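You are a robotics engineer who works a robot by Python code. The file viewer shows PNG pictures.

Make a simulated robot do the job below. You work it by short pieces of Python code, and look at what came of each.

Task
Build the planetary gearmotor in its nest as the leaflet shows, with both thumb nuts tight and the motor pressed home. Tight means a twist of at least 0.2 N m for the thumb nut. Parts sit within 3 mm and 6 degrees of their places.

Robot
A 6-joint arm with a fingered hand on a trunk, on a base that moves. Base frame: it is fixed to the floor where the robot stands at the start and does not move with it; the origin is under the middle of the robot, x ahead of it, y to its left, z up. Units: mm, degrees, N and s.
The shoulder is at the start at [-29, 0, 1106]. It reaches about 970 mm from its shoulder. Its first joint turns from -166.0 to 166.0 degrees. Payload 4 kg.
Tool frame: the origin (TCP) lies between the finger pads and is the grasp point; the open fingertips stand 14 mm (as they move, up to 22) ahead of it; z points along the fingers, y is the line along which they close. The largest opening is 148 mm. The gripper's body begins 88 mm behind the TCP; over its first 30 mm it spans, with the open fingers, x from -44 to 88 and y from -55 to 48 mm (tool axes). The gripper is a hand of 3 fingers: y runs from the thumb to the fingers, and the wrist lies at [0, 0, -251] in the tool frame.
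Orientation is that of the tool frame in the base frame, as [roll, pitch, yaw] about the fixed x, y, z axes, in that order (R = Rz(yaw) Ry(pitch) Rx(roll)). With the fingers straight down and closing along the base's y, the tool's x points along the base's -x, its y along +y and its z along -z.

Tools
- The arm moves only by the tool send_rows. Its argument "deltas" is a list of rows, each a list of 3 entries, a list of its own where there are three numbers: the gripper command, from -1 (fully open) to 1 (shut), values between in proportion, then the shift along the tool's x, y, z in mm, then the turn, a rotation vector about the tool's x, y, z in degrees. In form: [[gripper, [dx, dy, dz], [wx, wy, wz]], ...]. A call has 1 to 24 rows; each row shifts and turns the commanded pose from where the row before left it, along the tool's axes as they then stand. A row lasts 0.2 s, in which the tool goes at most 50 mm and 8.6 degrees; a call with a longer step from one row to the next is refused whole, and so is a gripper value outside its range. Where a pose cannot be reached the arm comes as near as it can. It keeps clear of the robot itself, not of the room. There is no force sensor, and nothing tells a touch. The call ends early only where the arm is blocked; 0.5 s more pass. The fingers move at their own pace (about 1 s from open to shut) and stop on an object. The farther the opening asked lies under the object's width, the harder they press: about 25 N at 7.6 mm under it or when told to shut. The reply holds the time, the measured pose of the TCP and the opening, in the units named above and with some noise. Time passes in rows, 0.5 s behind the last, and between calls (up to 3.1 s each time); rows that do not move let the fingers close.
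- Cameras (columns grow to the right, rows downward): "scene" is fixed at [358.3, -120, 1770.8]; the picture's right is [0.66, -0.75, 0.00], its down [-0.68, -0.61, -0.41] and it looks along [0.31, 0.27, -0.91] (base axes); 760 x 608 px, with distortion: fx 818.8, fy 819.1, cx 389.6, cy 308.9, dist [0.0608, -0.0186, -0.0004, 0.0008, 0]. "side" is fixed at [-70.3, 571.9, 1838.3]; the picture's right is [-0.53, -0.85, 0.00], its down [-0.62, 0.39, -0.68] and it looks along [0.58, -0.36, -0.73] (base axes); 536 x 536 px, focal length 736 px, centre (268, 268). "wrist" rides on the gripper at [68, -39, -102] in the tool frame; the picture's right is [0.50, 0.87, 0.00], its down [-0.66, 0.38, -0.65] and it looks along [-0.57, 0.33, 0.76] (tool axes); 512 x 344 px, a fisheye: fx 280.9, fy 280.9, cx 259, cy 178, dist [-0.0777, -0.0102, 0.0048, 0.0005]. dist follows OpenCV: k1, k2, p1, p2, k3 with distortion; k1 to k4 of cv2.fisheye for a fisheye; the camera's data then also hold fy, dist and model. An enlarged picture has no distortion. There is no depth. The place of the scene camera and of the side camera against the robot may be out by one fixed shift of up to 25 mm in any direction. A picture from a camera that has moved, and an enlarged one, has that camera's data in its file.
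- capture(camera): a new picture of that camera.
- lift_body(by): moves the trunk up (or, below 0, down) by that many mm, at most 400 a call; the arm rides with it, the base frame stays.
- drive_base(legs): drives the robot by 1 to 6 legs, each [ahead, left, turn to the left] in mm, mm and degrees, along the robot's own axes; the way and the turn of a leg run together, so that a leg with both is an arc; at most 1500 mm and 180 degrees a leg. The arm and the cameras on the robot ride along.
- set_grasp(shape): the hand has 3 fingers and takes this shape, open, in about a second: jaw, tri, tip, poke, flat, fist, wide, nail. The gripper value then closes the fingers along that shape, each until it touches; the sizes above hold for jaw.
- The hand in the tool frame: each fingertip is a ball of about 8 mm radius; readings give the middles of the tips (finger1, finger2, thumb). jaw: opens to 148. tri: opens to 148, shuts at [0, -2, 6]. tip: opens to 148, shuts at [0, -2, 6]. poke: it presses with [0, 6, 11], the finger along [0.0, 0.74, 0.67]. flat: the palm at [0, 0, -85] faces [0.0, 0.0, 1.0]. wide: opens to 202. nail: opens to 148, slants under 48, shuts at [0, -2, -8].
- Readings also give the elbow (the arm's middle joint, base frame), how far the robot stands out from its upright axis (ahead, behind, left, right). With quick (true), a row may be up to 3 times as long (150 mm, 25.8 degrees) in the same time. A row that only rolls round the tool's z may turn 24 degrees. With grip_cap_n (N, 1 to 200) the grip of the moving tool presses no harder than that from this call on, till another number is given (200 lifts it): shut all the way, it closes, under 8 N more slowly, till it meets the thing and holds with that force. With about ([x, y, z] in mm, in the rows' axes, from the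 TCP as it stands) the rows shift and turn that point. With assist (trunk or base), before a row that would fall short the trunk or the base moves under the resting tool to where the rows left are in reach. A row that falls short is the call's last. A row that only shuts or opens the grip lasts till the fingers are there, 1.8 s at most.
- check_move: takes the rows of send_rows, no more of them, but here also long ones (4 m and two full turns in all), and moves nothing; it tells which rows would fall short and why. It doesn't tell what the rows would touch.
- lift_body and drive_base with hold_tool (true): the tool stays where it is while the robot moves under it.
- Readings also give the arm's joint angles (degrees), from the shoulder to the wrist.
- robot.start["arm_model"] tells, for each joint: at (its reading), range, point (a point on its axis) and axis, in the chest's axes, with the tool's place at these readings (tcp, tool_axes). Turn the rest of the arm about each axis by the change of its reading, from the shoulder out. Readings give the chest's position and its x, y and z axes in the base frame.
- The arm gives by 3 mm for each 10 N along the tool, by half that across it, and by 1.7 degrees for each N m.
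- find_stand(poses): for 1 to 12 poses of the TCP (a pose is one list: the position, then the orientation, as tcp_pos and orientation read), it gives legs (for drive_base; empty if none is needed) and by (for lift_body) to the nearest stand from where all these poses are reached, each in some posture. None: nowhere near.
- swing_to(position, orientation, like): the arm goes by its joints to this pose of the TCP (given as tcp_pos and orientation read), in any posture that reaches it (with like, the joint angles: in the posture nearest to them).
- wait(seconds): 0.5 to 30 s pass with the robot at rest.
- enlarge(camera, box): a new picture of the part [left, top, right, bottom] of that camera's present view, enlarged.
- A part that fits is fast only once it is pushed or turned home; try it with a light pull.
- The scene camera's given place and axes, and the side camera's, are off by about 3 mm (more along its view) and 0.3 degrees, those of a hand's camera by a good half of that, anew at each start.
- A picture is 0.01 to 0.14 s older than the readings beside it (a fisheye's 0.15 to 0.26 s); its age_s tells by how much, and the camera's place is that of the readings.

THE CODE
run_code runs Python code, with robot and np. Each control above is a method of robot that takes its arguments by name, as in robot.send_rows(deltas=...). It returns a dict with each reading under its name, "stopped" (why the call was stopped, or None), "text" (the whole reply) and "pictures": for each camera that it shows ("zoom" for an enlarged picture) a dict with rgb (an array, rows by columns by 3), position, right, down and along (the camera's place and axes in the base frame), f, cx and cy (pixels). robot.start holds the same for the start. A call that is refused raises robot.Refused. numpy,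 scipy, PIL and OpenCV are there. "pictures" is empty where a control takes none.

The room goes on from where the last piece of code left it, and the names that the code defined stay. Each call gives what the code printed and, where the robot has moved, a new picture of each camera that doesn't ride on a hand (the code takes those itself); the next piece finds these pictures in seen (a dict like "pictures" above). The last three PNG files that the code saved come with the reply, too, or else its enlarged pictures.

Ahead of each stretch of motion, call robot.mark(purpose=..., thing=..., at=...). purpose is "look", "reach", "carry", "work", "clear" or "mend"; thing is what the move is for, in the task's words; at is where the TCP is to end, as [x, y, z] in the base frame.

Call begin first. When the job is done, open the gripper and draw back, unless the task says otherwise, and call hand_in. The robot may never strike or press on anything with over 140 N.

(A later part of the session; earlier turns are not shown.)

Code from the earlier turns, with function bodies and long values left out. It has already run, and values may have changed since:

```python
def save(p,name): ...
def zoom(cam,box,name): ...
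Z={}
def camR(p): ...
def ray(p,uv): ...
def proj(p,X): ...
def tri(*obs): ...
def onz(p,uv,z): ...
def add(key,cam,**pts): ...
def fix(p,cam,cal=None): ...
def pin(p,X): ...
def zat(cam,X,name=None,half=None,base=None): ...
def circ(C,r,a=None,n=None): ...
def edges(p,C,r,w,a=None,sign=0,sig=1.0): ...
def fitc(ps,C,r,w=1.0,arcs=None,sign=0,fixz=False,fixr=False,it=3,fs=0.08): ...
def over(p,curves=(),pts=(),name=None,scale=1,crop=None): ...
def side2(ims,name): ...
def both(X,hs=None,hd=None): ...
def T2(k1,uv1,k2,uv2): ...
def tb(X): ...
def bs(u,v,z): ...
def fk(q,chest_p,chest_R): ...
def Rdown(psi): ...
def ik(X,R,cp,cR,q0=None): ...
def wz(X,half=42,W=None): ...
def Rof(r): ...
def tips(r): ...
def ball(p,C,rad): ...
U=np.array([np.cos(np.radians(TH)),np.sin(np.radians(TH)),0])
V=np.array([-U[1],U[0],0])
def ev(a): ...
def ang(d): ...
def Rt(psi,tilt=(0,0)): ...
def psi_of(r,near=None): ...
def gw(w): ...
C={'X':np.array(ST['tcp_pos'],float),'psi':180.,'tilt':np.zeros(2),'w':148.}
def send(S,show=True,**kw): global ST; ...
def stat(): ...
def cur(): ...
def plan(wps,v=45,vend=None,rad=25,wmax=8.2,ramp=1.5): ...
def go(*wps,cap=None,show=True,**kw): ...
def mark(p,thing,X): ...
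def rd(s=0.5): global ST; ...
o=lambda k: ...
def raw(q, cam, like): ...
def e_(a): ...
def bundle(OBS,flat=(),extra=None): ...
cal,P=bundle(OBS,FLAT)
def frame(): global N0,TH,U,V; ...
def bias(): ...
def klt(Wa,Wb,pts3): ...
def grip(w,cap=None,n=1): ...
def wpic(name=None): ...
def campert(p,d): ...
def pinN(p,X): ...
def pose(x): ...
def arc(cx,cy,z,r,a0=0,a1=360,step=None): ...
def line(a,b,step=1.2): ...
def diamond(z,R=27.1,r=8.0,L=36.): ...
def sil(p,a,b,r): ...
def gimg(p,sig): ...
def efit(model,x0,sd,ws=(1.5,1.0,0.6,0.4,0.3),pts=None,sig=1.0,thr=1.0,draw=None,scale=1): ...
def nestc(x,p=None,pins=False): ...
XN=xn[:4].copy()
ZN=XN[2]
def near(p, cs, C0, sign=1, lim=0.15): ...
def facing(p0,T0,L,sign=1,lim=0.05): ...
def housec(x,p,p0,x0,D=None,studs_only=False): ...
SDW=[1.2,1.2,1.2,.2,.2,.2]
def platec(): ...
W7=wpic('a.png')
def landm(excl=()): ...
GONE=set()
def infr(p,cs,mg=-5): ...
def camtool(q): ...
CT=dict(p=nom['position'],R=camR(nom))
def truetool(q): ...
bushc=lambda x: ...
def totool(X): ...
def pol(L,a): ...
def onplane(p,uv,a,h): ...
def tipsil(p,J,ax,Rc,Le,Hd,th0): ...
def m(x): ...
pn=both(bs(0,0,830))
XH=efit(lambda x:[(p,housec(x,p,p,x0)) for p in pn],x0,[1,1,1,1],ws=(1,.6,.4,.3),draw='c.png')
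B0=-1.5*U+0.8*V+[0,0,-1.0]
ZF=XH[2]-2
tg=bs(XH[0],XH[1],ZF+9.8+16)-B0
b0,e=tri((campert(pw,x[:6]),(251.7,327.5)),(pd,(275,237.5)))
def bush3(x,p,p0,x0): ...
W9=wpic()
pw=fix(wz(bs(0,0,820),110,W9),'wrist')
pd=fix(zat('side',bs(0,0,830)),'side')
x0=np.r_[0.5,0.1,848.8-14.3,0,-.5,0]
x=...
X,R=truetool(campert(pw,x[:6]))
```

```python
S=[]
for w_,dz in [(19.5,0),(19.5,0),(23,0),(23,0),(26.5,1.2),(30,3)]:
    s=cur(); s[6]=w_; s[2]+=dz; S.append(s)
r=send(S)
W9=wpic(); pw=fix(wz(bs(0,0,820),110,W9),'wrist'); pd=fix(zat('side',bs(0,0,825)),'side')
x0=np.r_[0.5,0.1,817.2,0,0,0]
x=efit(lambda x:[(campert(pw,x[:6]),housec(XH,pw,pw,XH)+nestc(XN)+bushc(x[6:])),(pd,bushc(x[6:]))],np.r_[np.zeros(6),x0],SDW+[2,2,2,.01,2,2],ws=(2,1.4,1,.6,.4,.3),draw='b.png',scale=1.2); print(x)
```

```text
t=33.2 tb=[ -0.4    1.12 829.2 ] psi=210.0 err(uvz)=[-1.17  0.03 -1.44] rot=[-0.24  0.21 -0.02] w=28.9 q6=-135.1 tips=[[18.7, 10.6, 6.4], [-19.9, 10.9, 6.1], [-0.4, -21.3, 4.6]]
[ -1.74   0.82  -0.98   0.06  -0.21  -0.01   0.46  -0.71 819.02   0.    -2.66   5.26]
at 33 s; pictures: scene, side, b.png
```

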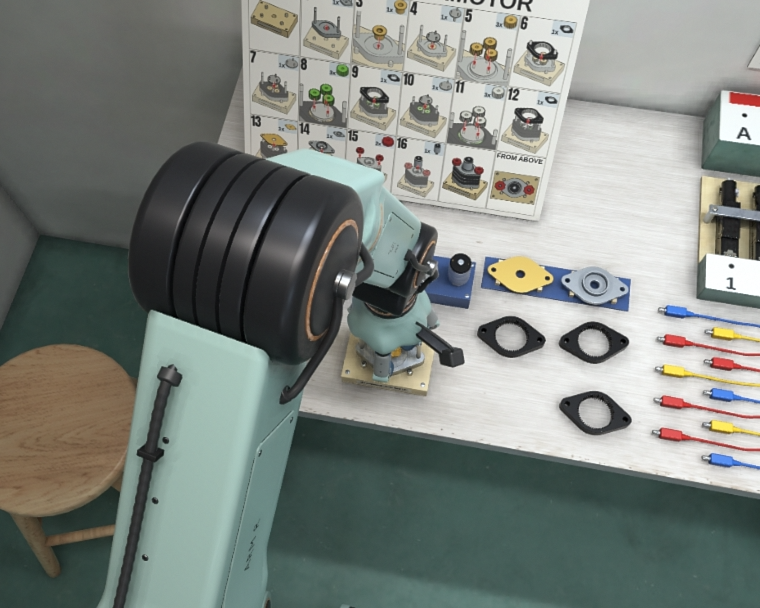

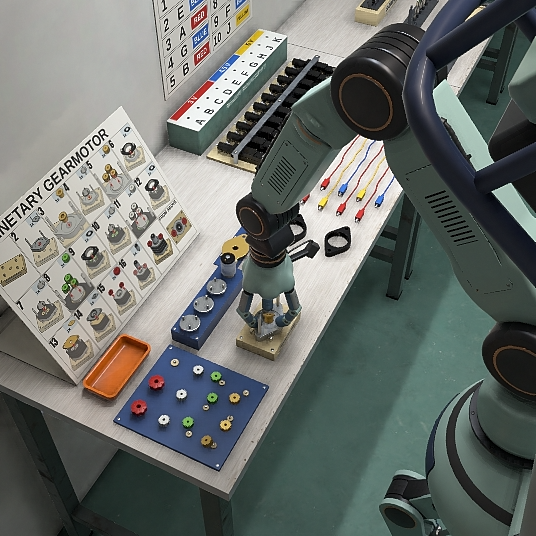

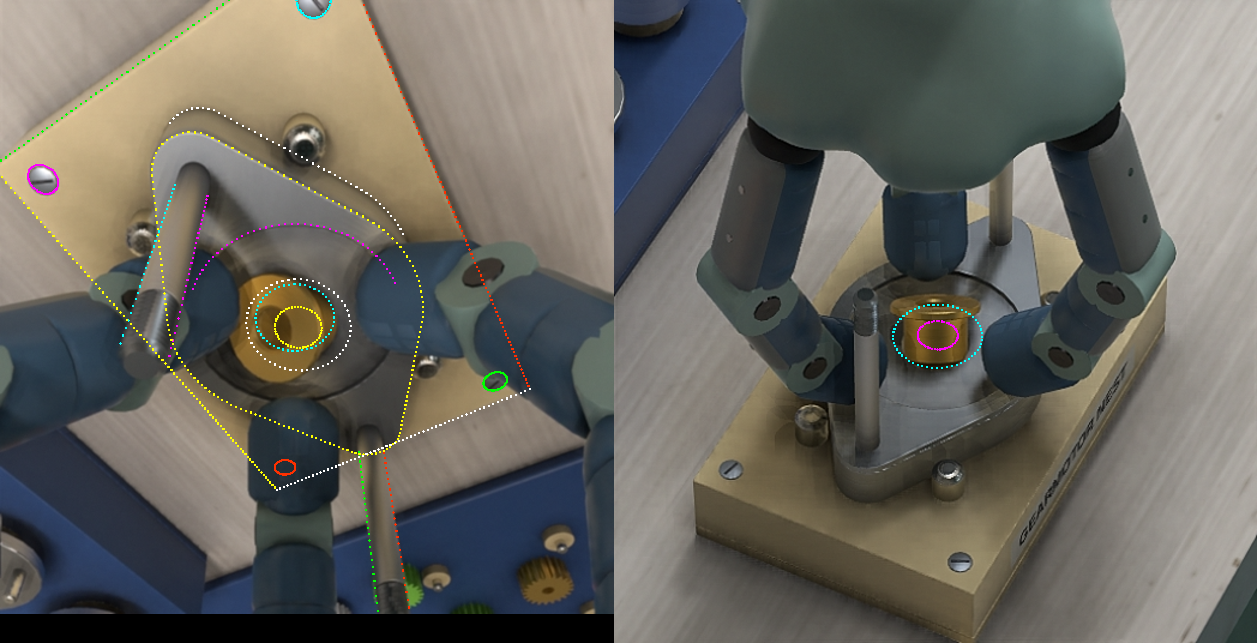

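```python
dW=x[:6].copy(); W9=wpic()
pw=campert(fix(wz(bs(0,0,820),50,W9),'wrist'),dW); pd=fix(zat('side',bs(0,0,822),half=18),'side'); ps=fix(zat('scene',bs(0,0,822),half=25),'scene')
H=[pose(XH)(arc(0,0,-2,8.35))]
side2([over(p,H,scale=s) for p,s in((pw,1.3),(pd,1.25))],'a.png'); over(ps,H,name='b.png')
```

```text
at 33 s; pictures: a.png, b.png
```

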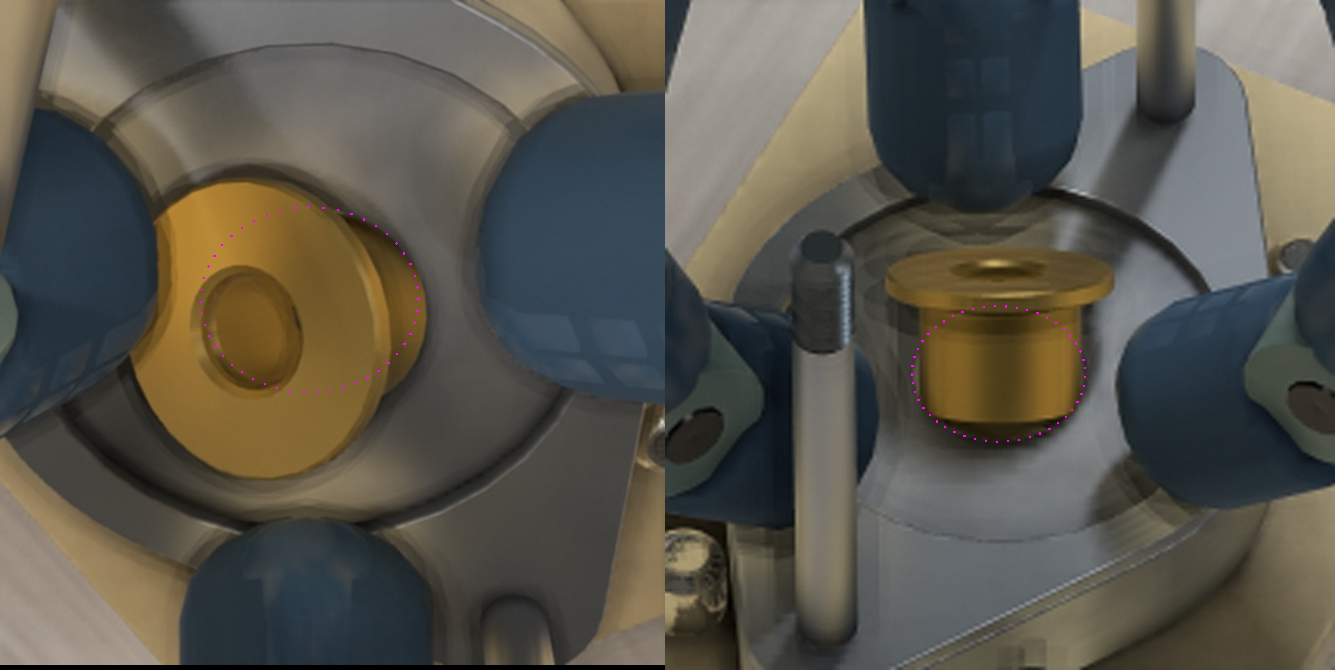

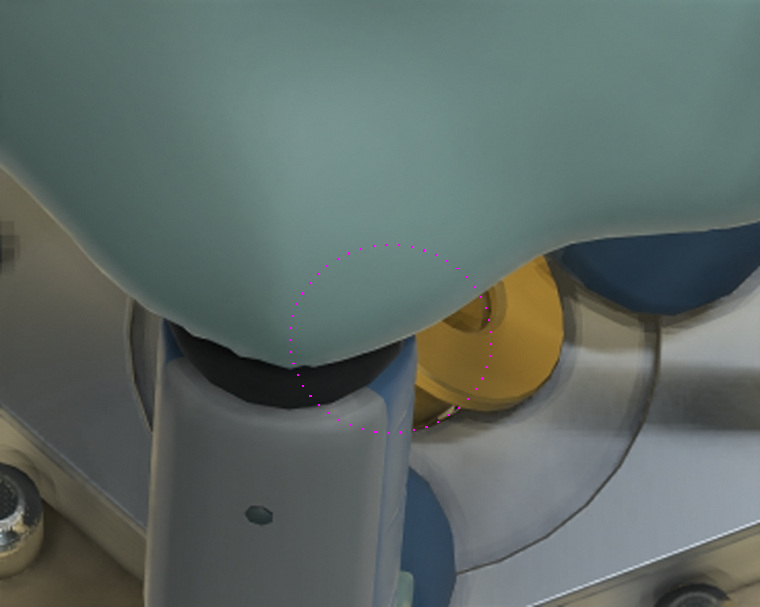

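```python
b0,e=tri((pw,(247/1.3,328/1.3)),(pd,((1000-665)/1.25,270/1.25))); print(tb(b0),e)
x0=np.r_[tb(b0),0,-20,34]
def mb(x):
    T=pose(x); out=[]
    for p in(pw,pd):
        cs=[T(arc(0,0,0,4.88)),T(arc(0,0,-.2,10.8))]
        if p is pd: cs+=sil(p,T([0,0,-6]),T([0,0,-12.5]),8.0)
        out.append((p,cs))
    return out
xb=efit(mb,x0,[1,1,1,.01,8,8],ws=(2,1.4,1,.6,.4,.3),draw='a.png',scale=1.2); print(xb)
T=pose(xb); axb=T([0,0,1])-T([0,0,0]); print('tilt',np.degrees(np.arccos(axb[2])),'dir',ang(axb))
d=ev(ang(axb)); H0=bs(XH[0],XH[1],ZF); side=(d-axb*(d@axb)); side/=np.linalg.norm(side)
for n,(rr,h) in {'top centre':(0,0),'flange low top':(11,0),'flange low bottom':(11,-2),'flange high top':(-11,0),'bottom centre':(0,-14),'bottom low':(8,-14),'bottom high':(-8,-14)}.items():
    q=T([0,0,0])+rr*side+h*axb-H0; print(n,round(q@d,1),round(q[2],1),round(q@np.cross([0,0,1],d),1))
```

```text
[  5.71   2.44 823.63] 0.12248258204215726
[  5.65   2.51 823.97   0.   -17.04  34.03]
tilt 38.053464234012345 dir 26.593997053719278
top centre 5.7 8.8 -0.1
flange low top 14.4 2.1 -0.1
flange low bottom 13.1 0.5 -0.1
flange high top -3.0 15.6 -0.1
bottom centre -2.9 -2.2 -0.1
bottom low 3.4 -7.1 -0.1
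bottom high -9.2 2.7 -0.1
at 33 s; pictures: a.png
```

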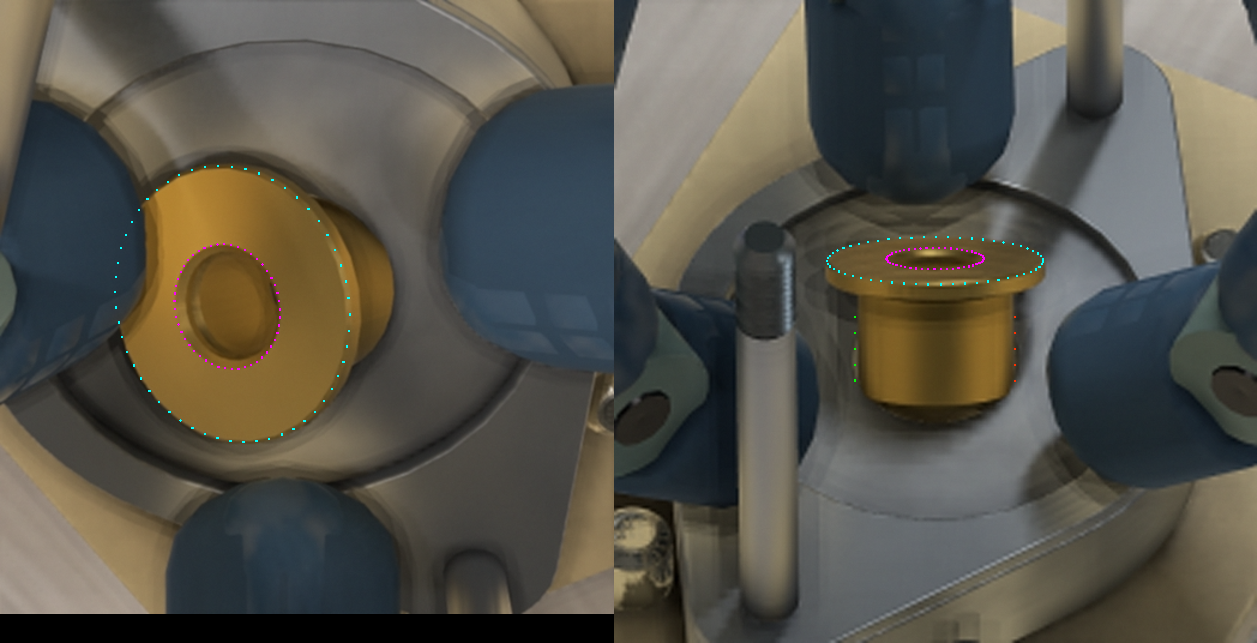

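```python
BN=-0.9*U-1.1*V+[0,0,1.2]   # true minus command at the nest, psi about 210
hc0=bs(XH[0],XH[1],ZF+19.5+4.5)
tg=hc0-4*ev(26.6)-BN
mark('mend','bush',tg)
go({'z':tg[2]+7,'v':12,'r':2},{'X':tg+[0,0,8],'psi':203,'w':0,'v':3},show=False) if False else None
go({'z':tg[2]+8,'v':12,'r':1},{'X':tg+[0,0,8],'psi':203,'w':0,'v':2})
go({'X':tg,'v':5,'r':0.5},{'X':tg-4.5*ev(26.6),'v':1.5})
W9=wpic(); pw=fix(wz(bs(0,0,825),70,W9),'wrist'); pd=fix(zat('side',bs(0,0,828),half=28),'side')
side2([over(p,H,scale=s) for p,s in((pw,1.2),(pd,1.15))],'a.png')
```

```text
t=34.7 tb=[ -2.26  -1.38 846.9 ] psi=203.1 err(uvz)=[-0.1  -0.72  0.96] rot=[-0.21  0.24  0.08] w=4.8 q6=-127.9 tips=[[9.5, 5.3, 4.8], [-7.5, 4.7, 5.9], [0.6, -10.2, 5.8]]
t=36.4 tb=[ -6.25  -2.94 841.7 ] psi=203.1 err(uvz)=[-0.07 -0.27  3.76] rot=[ 0.13 -0.05  0.08] w=0.0 q6=-127.0 tips=[[7.1, 3.2, 5.8], [-6.0, 3.4, 6.6], [0.6, -3.8, 5.3]]
at 36 s; pictures: scene, side, a.png
```

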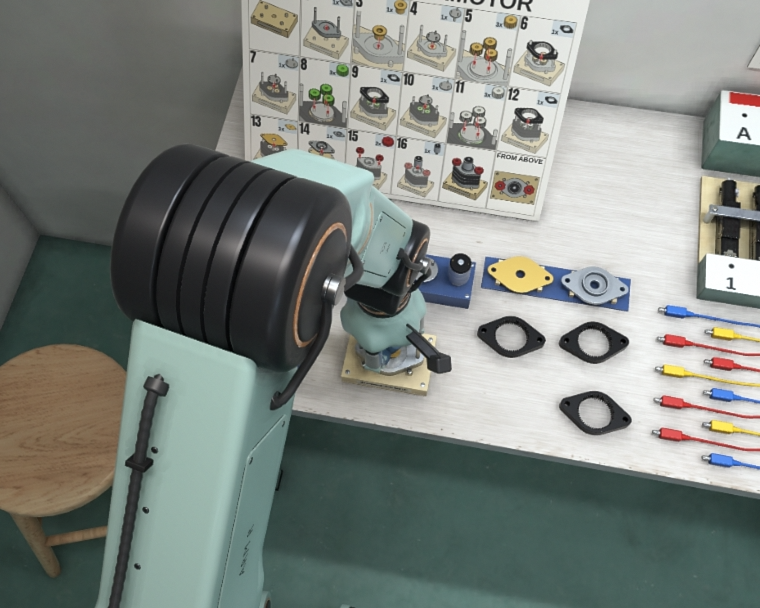

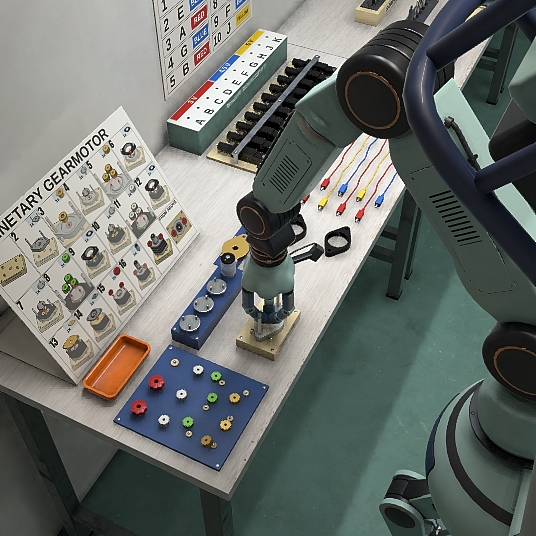

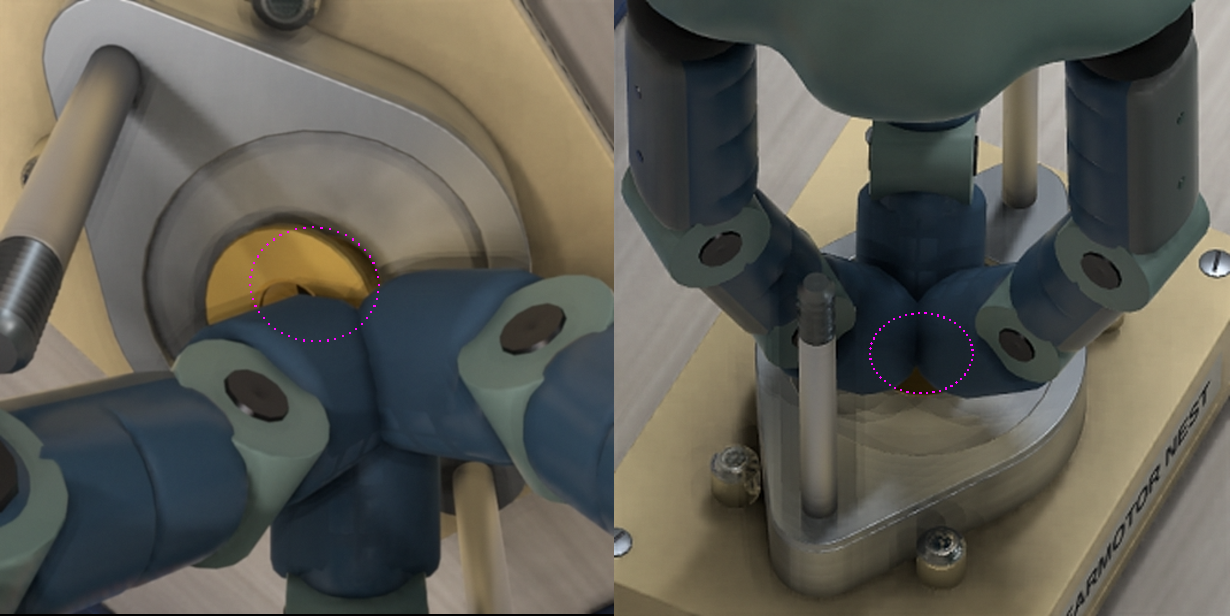

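```python
pwb=fix(wz(bs(0,0,820),120,W9),'wrist')
dW=efit(lambda x:[(campert(pwb,x),housec(XH,pwb,pwb,XH)+nestc(XN))],np.zeros(6),SDW,ws=(2,1.4,1,.6,.4,.3),draw='b.png'); X,R=truetool(campert(pwb,dW))
q=campert(pw,dW)
def bpose(th,s,z):
    a=np.radians(26.6); return [XH[0]+s*np.cos(a),XH[1]+s*np.sin(a),ZF+z,0,-th*np.sin(a),th*np.cos(a)]
ims=[]
for th,s,z in[(38,5.7,8.8),(30,4.9,9.5),(22,4.1,10.1)]:
    T=pose(bpose(th,s,z)); ims.append(over(q,[T(arc(0,0,0,4.88)),T(arc(0,0,-.2,10.8)),H[0]],crop=(130,140,380,330),scale=2))
side2(ims,'a.png')
```

```text
true TCP [ -6.75  -3.28 838.89] minus command [-0.57 -0.61  0.95] rot [ 0.12  0.65 -0.09]
at 36 s; pictures: b.png, a.png
```

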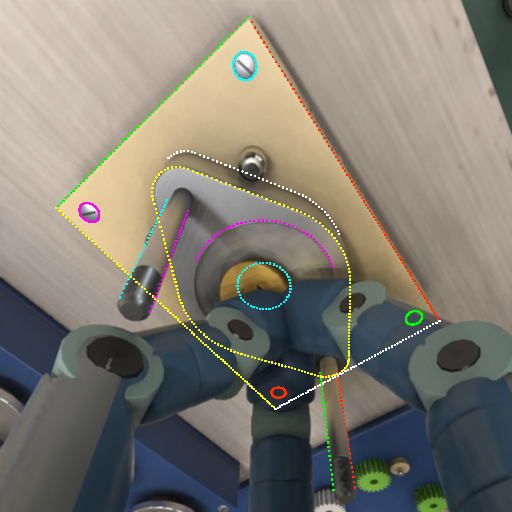

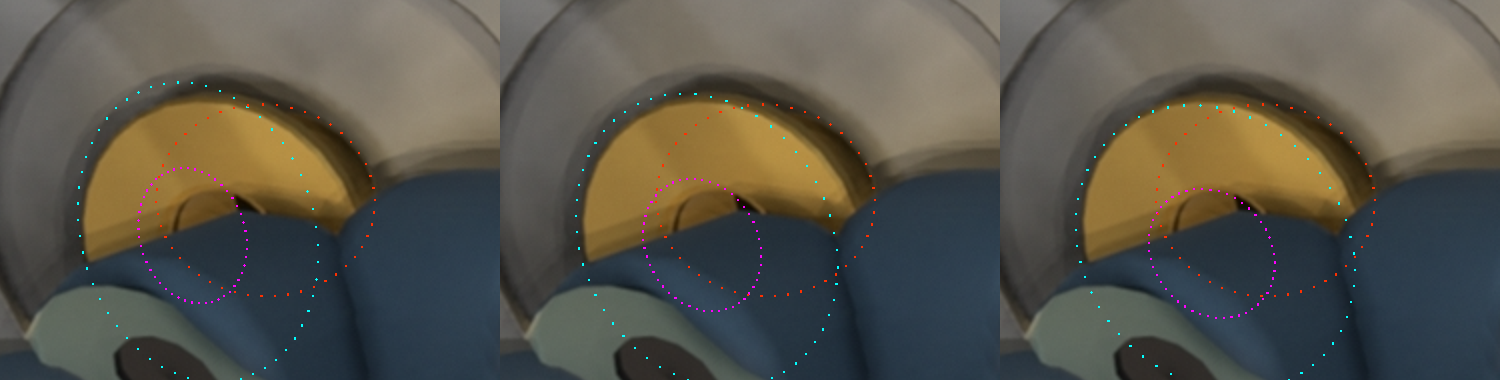

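```python
go({'X':C['X']-0.8*ev(26.6)-[0,0,2.5],'v':1.2})
W9=wpic(); pw=fix(wz(bs(0,0,825),70,W9),'wrist'); pd=fix(zat('side',bs(0,0,828),half=28),'side')
side2([over(p,H,scale=s) for p,s in((pw,1.2),(pd,1.15))],'a.png')
```

```text
t=37.7 tb=[ -7.5   -3.46 836.1 ] psi=203.1 err(uvz)=[-0.6  -0.43  0.66] rot=[-0.    0.    0.08] w=0.0 q6=-126.9 tips=[[6.2, 2.7, 5.8], [-6.1, 3.2, 5.9], [0.6, -3.8, 5.3]]
at 38 s; pictures: scene, side, a.png
```

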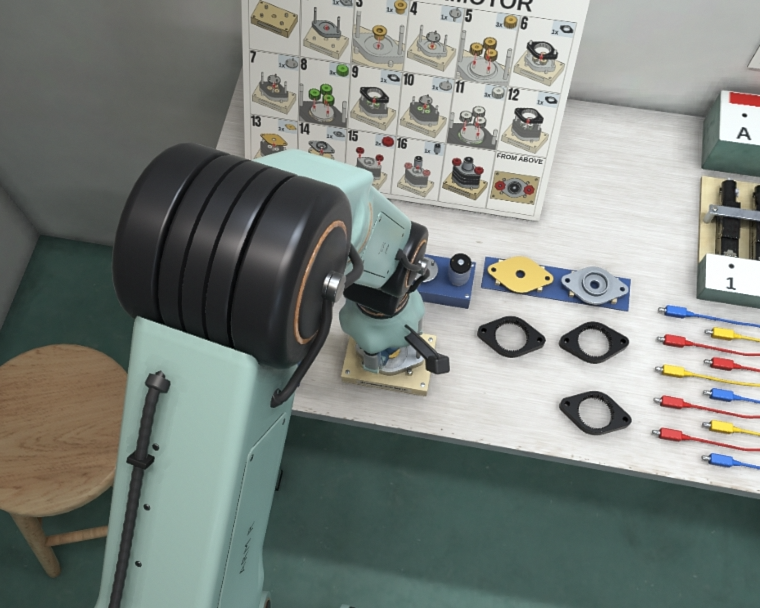

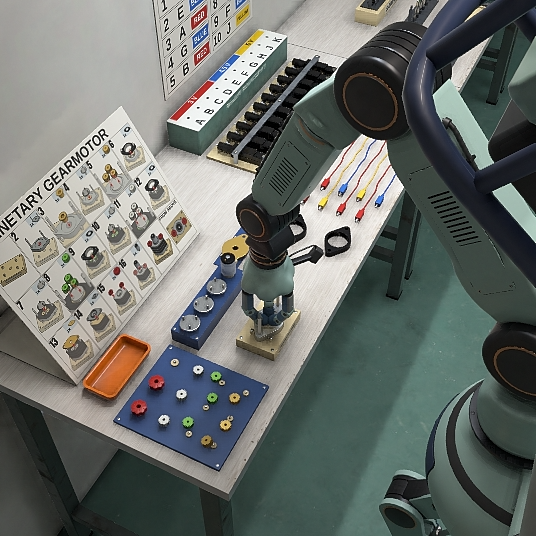

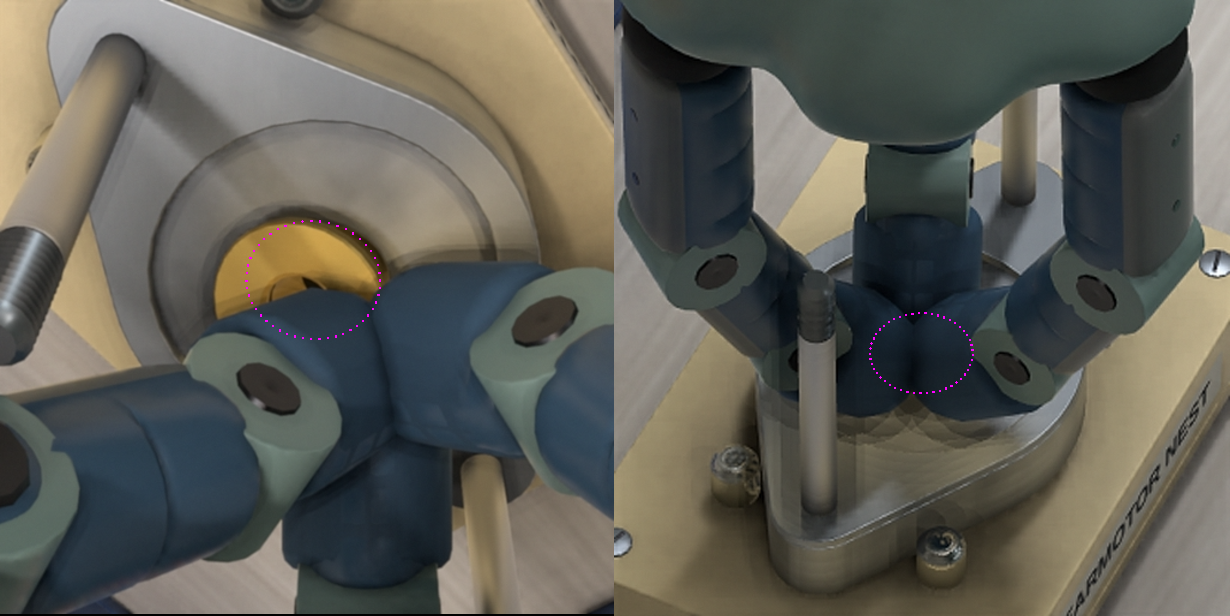

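```python
def wcam(X=None,half=120,house=True,draw=None):
    W=wpic(); p=fix(wz(bs(0,0,820) if X is None else X,half,W),'wrist')
    d=efit(lambda x:[(campert(p,x),housec(XH,p,p,XH,studs_only=not house)+nestc(XN))],np.zeros(6),SDW,ws=(2.5,1.6,1,.6,.4,.3),draw=draw)
    return W,d,campert(p,d)
W9,dW,qb=wcam(); X,R=truetool(qb)
q=campert(fix(wz(bs(0,0,822),42,W9),'wrist'),dW)
def mb(x):
    T=pose(bpose(*x)); return [(q,[T(arc(0,0,0,4.88,-100,30)),T(arc(0,0,0,10.6,-110,40))])]
for st in [(12,2.5,9),(5,1,7)]:
    xb=efit(mb,st,[10,3,3],ws=(1.5,1,.6,.4,.3),draw='a.png' if st[0]==12 else 'b.png'); print(xb)
```

```text
true TCP [ -7.32  -2.95 836.93] minus command [-0.42  0.07  1.49] rot [0.58 0.46 0.12]
[13.45  3.04  8.18]
[13.03  3.02  8.07]
at 38 s; pictures: a.png, b.png
```

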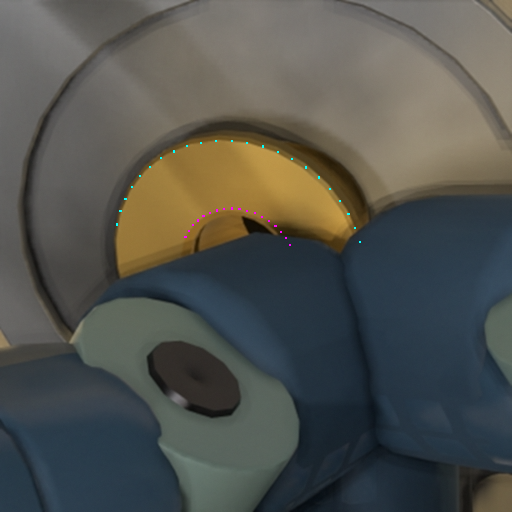

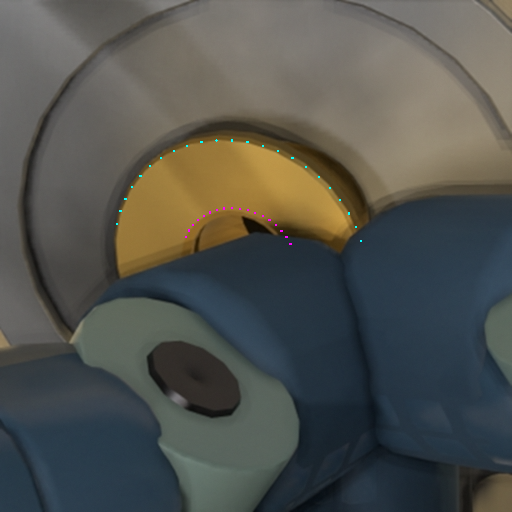

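```python
go({'X':C['X']+1.0*ev(26.6)-[0,0,4],'v':2,'r':1},{'X':C['X']+3*ev(26.6)-[0,0,7.5],'v':2})
W9,dW,qb=wcam(); X,R=truetool(qb)
q=campert(fix(wz(bs(0,0,820),42,W9),'wrist'),dW)
xb=efit(mb,(0,0,2),[10,3,3],ws=(1.5,1,.6,.4,.3),draw='a.png'); print(xb)
```

```text
t=39.1 tb=[ -6.38  -2.39 831.  ] psi=203.1 err(uvz)=[-2.17 -0.7   3.06] rot=[0.05 0.13 0.08] w=0.0 q6=-127.9 tips=[[6.9, 2.5, 6.4], [-4.7, 3.1, 6.2], [0.6, -3.8, 5.3]]
true TCP [ -6.01  -2.83 830.04] minus command [-1.8  -1.15  2.1 ] rot [ 0.4   0.25 -0.11]
[-12.53   1.18   1.36]
at 39 s; pictures: scene, side, a.png
```

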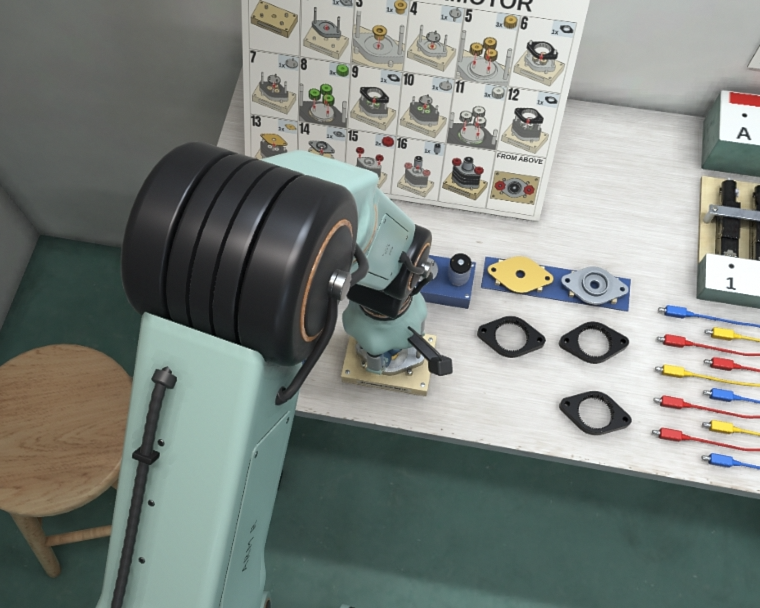

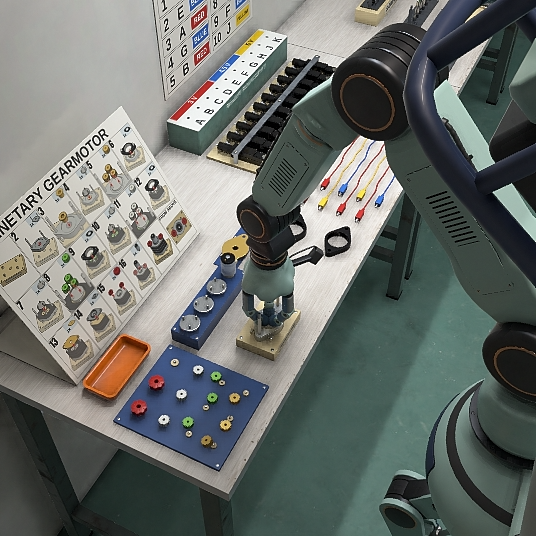

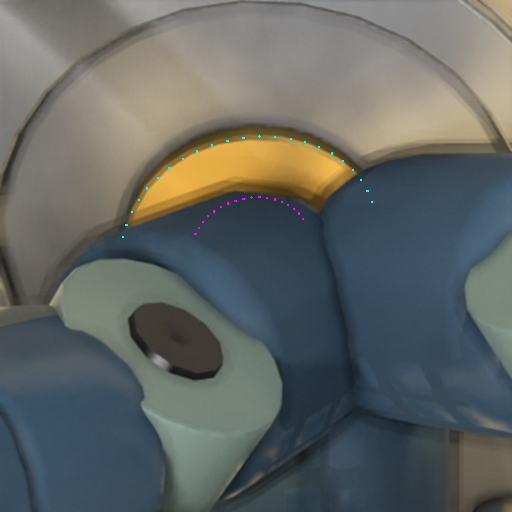

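```python
WC=dict(W7); WC['position']=CT['p']; WC['right'],WC['down'],WC['along']=CT['R']
def onpl(uv,a,h):
    d=ray(WC,(uv[0]/2-.25,uv[1]/2-.25));o=CT['p'];n=e_(a+90); return pol(o+d*(h-o@n)/(d@n),a)[[0,2]]
for w_,td,fd,tm,fm in [(148,(177,183),(862,184),(145,302),(903,304)),(91,(267,222),(803,202),(136,302),(901,303)),(56,(336,247),(739,221),(185,301),(853,306)),(38.6,(370,260),(695,235),(214,306),(818,309)),(16,(428,288),(650,255),(272,317),(775,321))]:
    print(w_,'thumb',onpl(td,-90,8.7),onpl(tm,-90,9.7),'finger',onpl(fd,30,-8.7),onpl(fm,30,-9.7))
```

```text
148 thumb [ 79.44 -19.59] [ 67.   -50.46] finger [ 77.27 -16.92] [ 65.41 -49.71]
91 thumb [ 58.64 -19.73] [ 68.24 -51.21] finger [ 63.8 -14.7] [ 65.23 -49.36]
56 thumb [ 44.91 -18.28] [ 61.65 -46.93] finger [ 50.32 -12.  ] [ 58.11 -45.71]
38.6 thumb [ 38.22 -17.71] [ 57.31 -45.4 ] finger [ 41.19 -10.32] [ 52.96 -43.23]
16 thumb [ 26.48 -18.35] [ 48.69 -42.59] finger [ 31.43 -10.32] [ 46.02 -41.79]
at 39 s; pictures: none, as the robot has not moved
```

```python
pcar=[fix(Z['s_car'],'scene'),fix(Z['d_car'],'side')]
def carc(x,p,p0,x0,pins=True,R=18.4,th=3.9):
    T=pose(x);T0=pose(x0);A=arc(0,0,0,R);cs=[T(A[i]-[0,0,.45]) for i in facing(p0,T0,A,-1,0.0)]+[T(A[i]-[0,0,th-.4]) for i in facing(p0,T0,A,1,0.3)]
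    if pins:
        for k in range(3):
            c=13.2*e_(120*k); a,b=T([c+[0,0,2],c+[0,0,7.8]]); d=np.cross(b-a,a-p['position']); d/=np.linalg.norm(d)
            cs+=[np.linspace(a+s*1.98*d,b+s*1.98*d,9) for s in(1,-1)]+[T(arc(c[0],c[1],8.9,1.35))]
    return cs
CAR={}
for k,a0,u0 in(('c1',90,-72.2),('c2',6.4,-24),('c3',41.3,24)):
    x0=np.array([u0,120.7,822.6,a0]); CAR[k]=efit(lambda x:[(p,carc(x,p,p,x0)) for p in pcar],x0,[1,1,1,3],ws=(1,.6,.4,.3),draw='c.png' if k=='c1' else None); print(k,CAR[k])
mark('clear','bush',[*C['X'][:2],905])
go({'z':905,'v':35})
mark('reach','output carrier',bs(*CAR['c1'][:3]))
r=robot.set_grasp(shape='tip'); ST=r; C['w']=148; stat()
B1=-1.2*U+0.3*V
g=bs(*CAR['c1'][:3])+[0,0,2.6]-B1
r=go({'X':np.r_[g[:2],890],'psi':222,'w':52,'v':30,'r':30},{'X':g+[0,0,24],'v':15})
W=wpic('a.png')
```

```text
c1 [-72.29 120.44 822.21  90.06]
c2 [-24.16 120.43 822.14   5.03]
c3 [ 23.92 120.41 822.14  40.08]
t=40.3 tb=[ -3.66  -3.1  905.1 ] psi=203.1 err(uvz)=[ 0.56 -1.42  0.1 ] rot=[0.09 0.04 0.08] w=0.0 q6=-126.9 tips=[[6.2, 3.3, 5.9], [-5.0, 3.5, 8.5], [0.6, -3.8, 5.3]]
t=41.2 tb=[ -3.66  -3.1  904.7 ] psi=203.1 err(uvz)=[ 0.56 -1.42 -0.3 ] rot=[ 0.   -0.    0.08] w=140.3 q6=-126.9 tips=[[67.9, 39.2, 6.5], [-69.2, 40.1, 7.5], [-0.3, -78.0, 8.2]]
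t=43.6 tb=[-70.06 119.82 850.  ] psi=221.7 err(uvz)=[ 1.04 -0.31  1.19] rot=[ 0.13 -0.15 -0.32] w=56.3 q6=-133.5 tips=[[26.4, 15.2, 4.7], [-25.7, 14.7, 4.9], [0.7, -38.4, 4.8]]
at 44 s; pictures: scene, side, c.png, a.png
```

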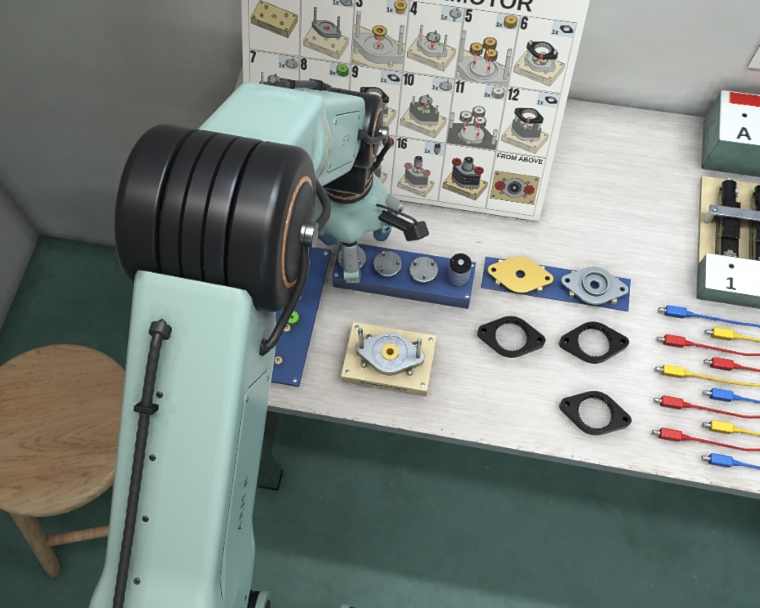

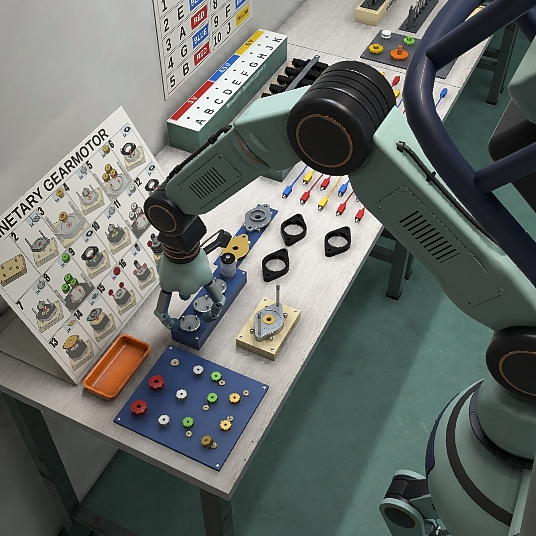

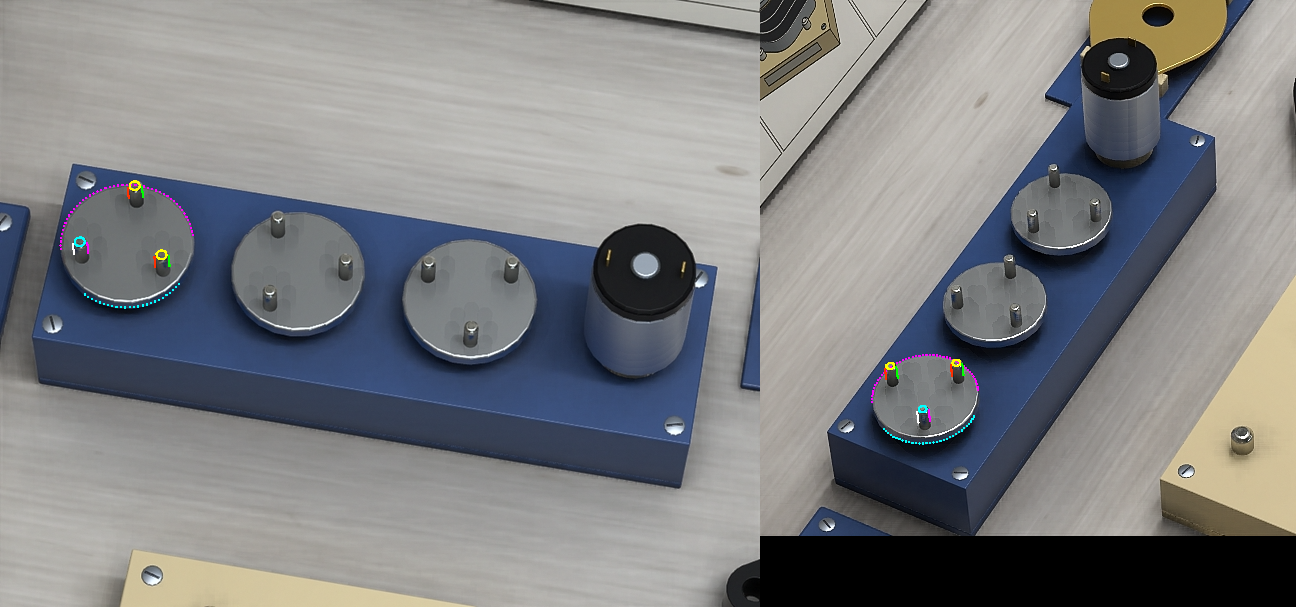

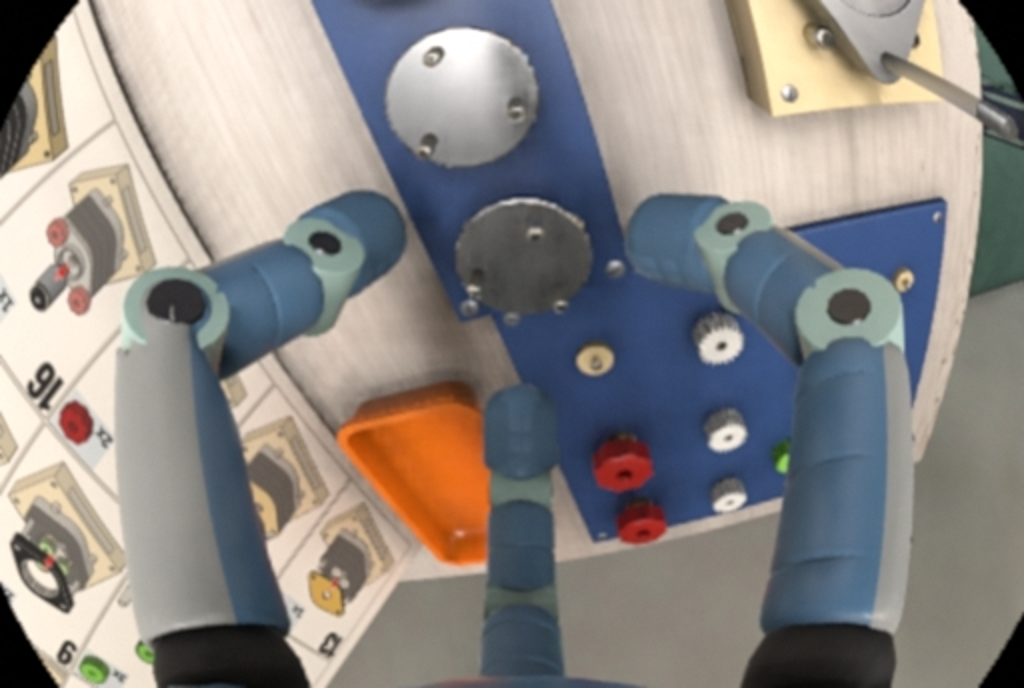

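```python
pn=both(bs(0,0,820),35,28)
x0=np.array([0.5,0,817.2,0,0,0]); XB=efit(lambda x:[(p,bushc(x)) for p in pn],x0,[1,1,1,.01,3,3],ws=(1.5,1,.6,.4,.3),draw='a.png'); print('bush',XB)
pn=both(bs(0,0,830)); x0=XH.copy(); XH=efit(lambda x:[(p,housec(x,p,p,x0)) for p in pn],x0,[1,1,1,1],ws=(1,.6,.4,.3)); print('housing',XH)
rd()
W=wpic(); pw=fix(wz(bs(-55,121,822),110,W),'wrist')
BS=[tb(P[k])[:2] for k in('bFL','bBL','bFR')]; print(BS,P['bFL'])
def blockc(): return [np.array([bs(*l) for l in arc(u,v,P['bFL'][2]-0.5,2.95)]) for u,v in BS]
def carcam(ks,X,half=110,draw='b.png'):
    W=wpic(); pw=fix(wz(X,half,W),'wrist')
    def m(x):
        q=campert(pw,x); return [(q,sum([carc(CAR[k],q,pw,CAR[k]) for k in ks],[])+cs)]
    cs=infr(pw,blockc()+landm())
    d=efit(m,np.zeros(6),SDW,ws=(2.5,1.6,1,.6,.4,.3),draw=draw,scale=1.3); return W,d,campert(pw,d)
GONE.add('bush')
W,dW,q=carcam(['c1','c2'],bs(-55,121,822)); X,R=truetool(q)
```

```text
bush [  0.85   0.39 817.41  -0.     1.25   0.77]
housing [  0.47   0.28 817.12  -0.12]
t=44.1 tb=[-70.06 119.82 850.1 ] psi=221.7 err(uvz)=[ 1.04 -0.31  1.29] rot=[ 0.2  -0.22 -0.32] w=50.2 q6=-133.5 tips=[[28.4, 16.7, 5.8], [-29.6, 16.4, 6.2], [0.8, -33.6, 6.6]]
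[array([-89.36,  97.36]), array([-89.24, 143.36]), array([85.22, 97.31])] [689.18 256.46 811.45]
true TCP [-70.23 119.27 849.06] minus command [ 0.86 -0.87  0.24] rot [ 0.11  0.18 -0.19]
at 44 s; pictures: scene, side, a.png, b.png
```

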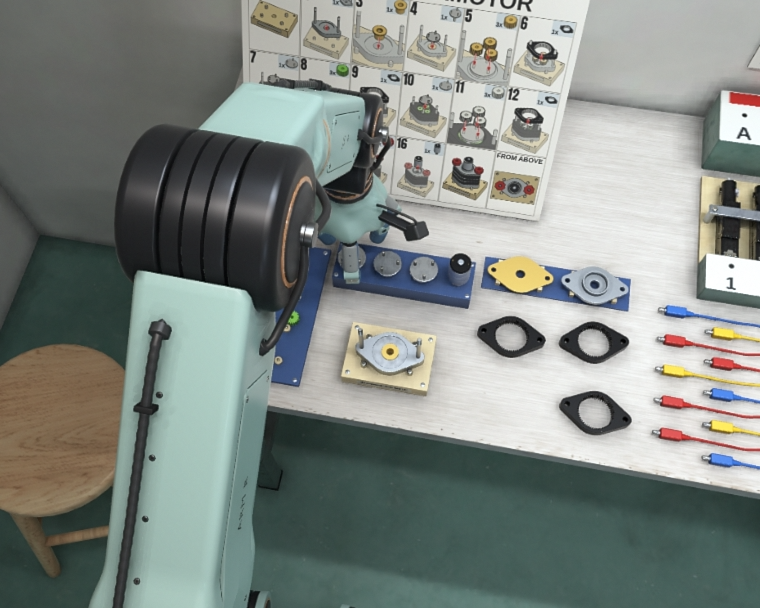

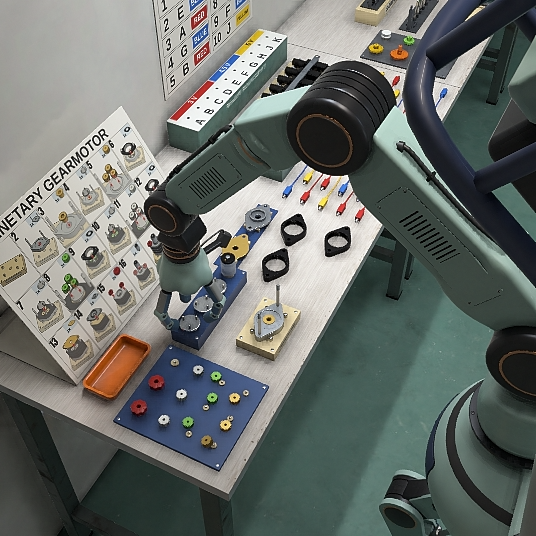

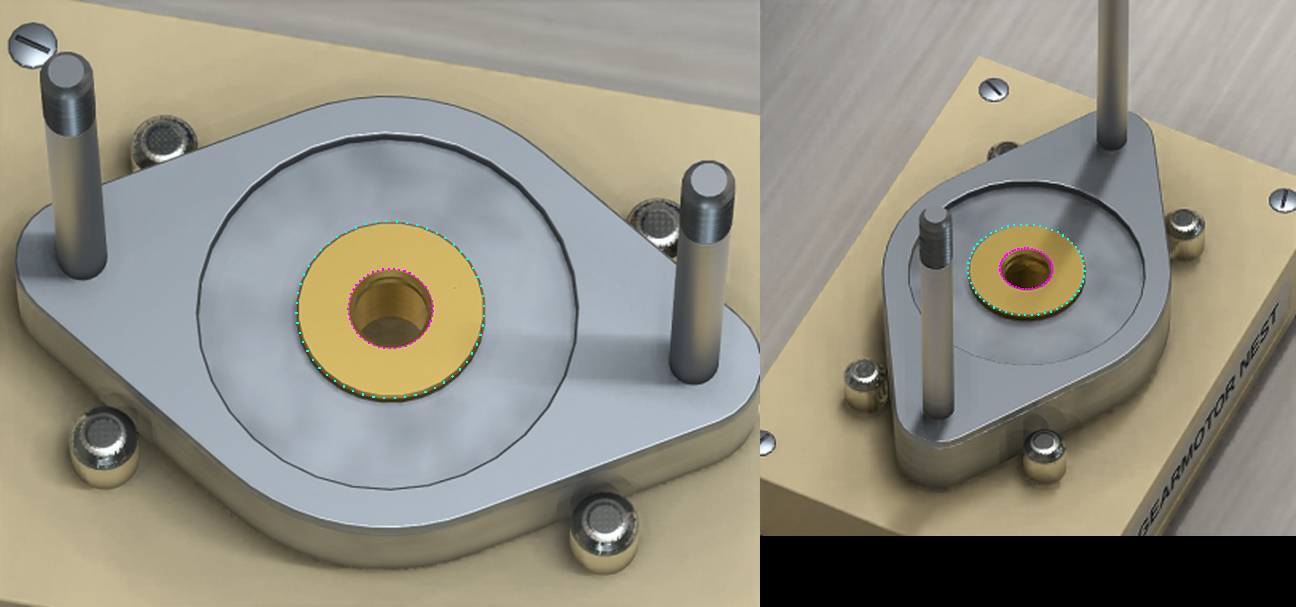

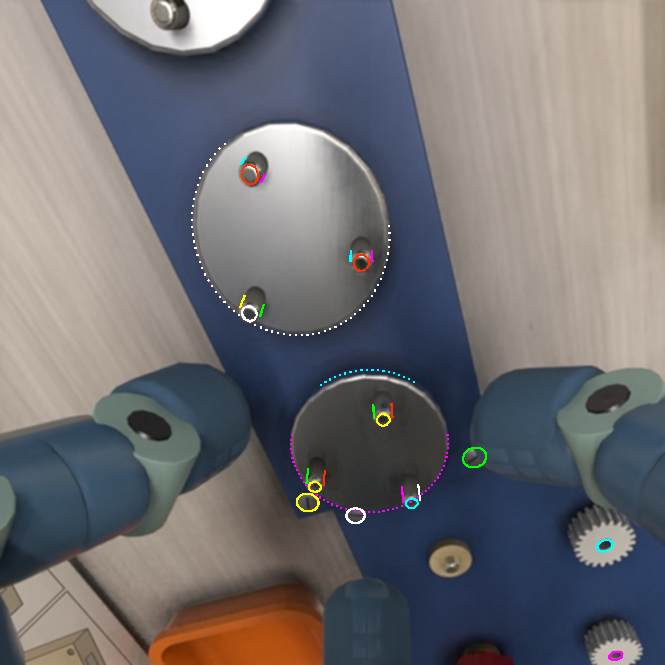

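```python
Xt=C['X']+(bs(*CAR['c1'][:3])+[0,0,2.5]-X)
go({'X':Xt+[0,0,14],'v':10,'r':4},{'X':Xt,'v':8}); r=grip(0,cap=6)
W,dW,q=carcam(['c2'],bs(-55,121,822),draw=None); X,R=truetool(q)
pw=campert(fix(wz(bs(*CAR['c1'][:3]),70,W),'wrist'),dW); pd=fix(zat('side',bs(*CAR['c1'][:3]),half=34),'side')
x0=np.r_[CAR['c1'],0,0]; x=efit(lambda x:[(p,carc(x,p,p,x0)) for p in(pw,pd)],x0,[1,1,2,3,3,3],ws=(2,1.4,1,.6,.4,.3),draw='a.png',scale=1.2); print(x,'in tool',R.T@(bs(*x[:3])-X))
```

```text
t=45.3 tb=[-74.67 120.51 826.1 ] psi=221.7 err(uvz)=[-1.51 -0.79  1.63] rot=[ 0.2  -0.22 -0.32] w=50.5 q6=-132.9 tips=[[28.4, 16.7, 5.8], [-29.6, 16.4, 6.2], [0.8, -33.6, 6.6]]
t=46.6 tb=[-74.2 120.7 826.2] psi=221.7 err(uvz)=[-1.05 -0.61  1.73] rot=[ 0.2  -0.22 -0.32] w=31.2 q6=-132.9 tips=[[21.4, 13.1, 5.8], [-20.4, 12.4, 6.6], [0.1, -23.8, 6.8]]
true TCP [-74.84 119.94 824.36] minus command [-1.68 -1.36 -0.11] rot [-0.09 -0.08 -0.22]
[-72.81 119.92 822.33  88.81   0.56  -0.4 ] in tool [ 1.36 -1.5   2.03]
at 47 s; pictures: scene, side, a.png
```

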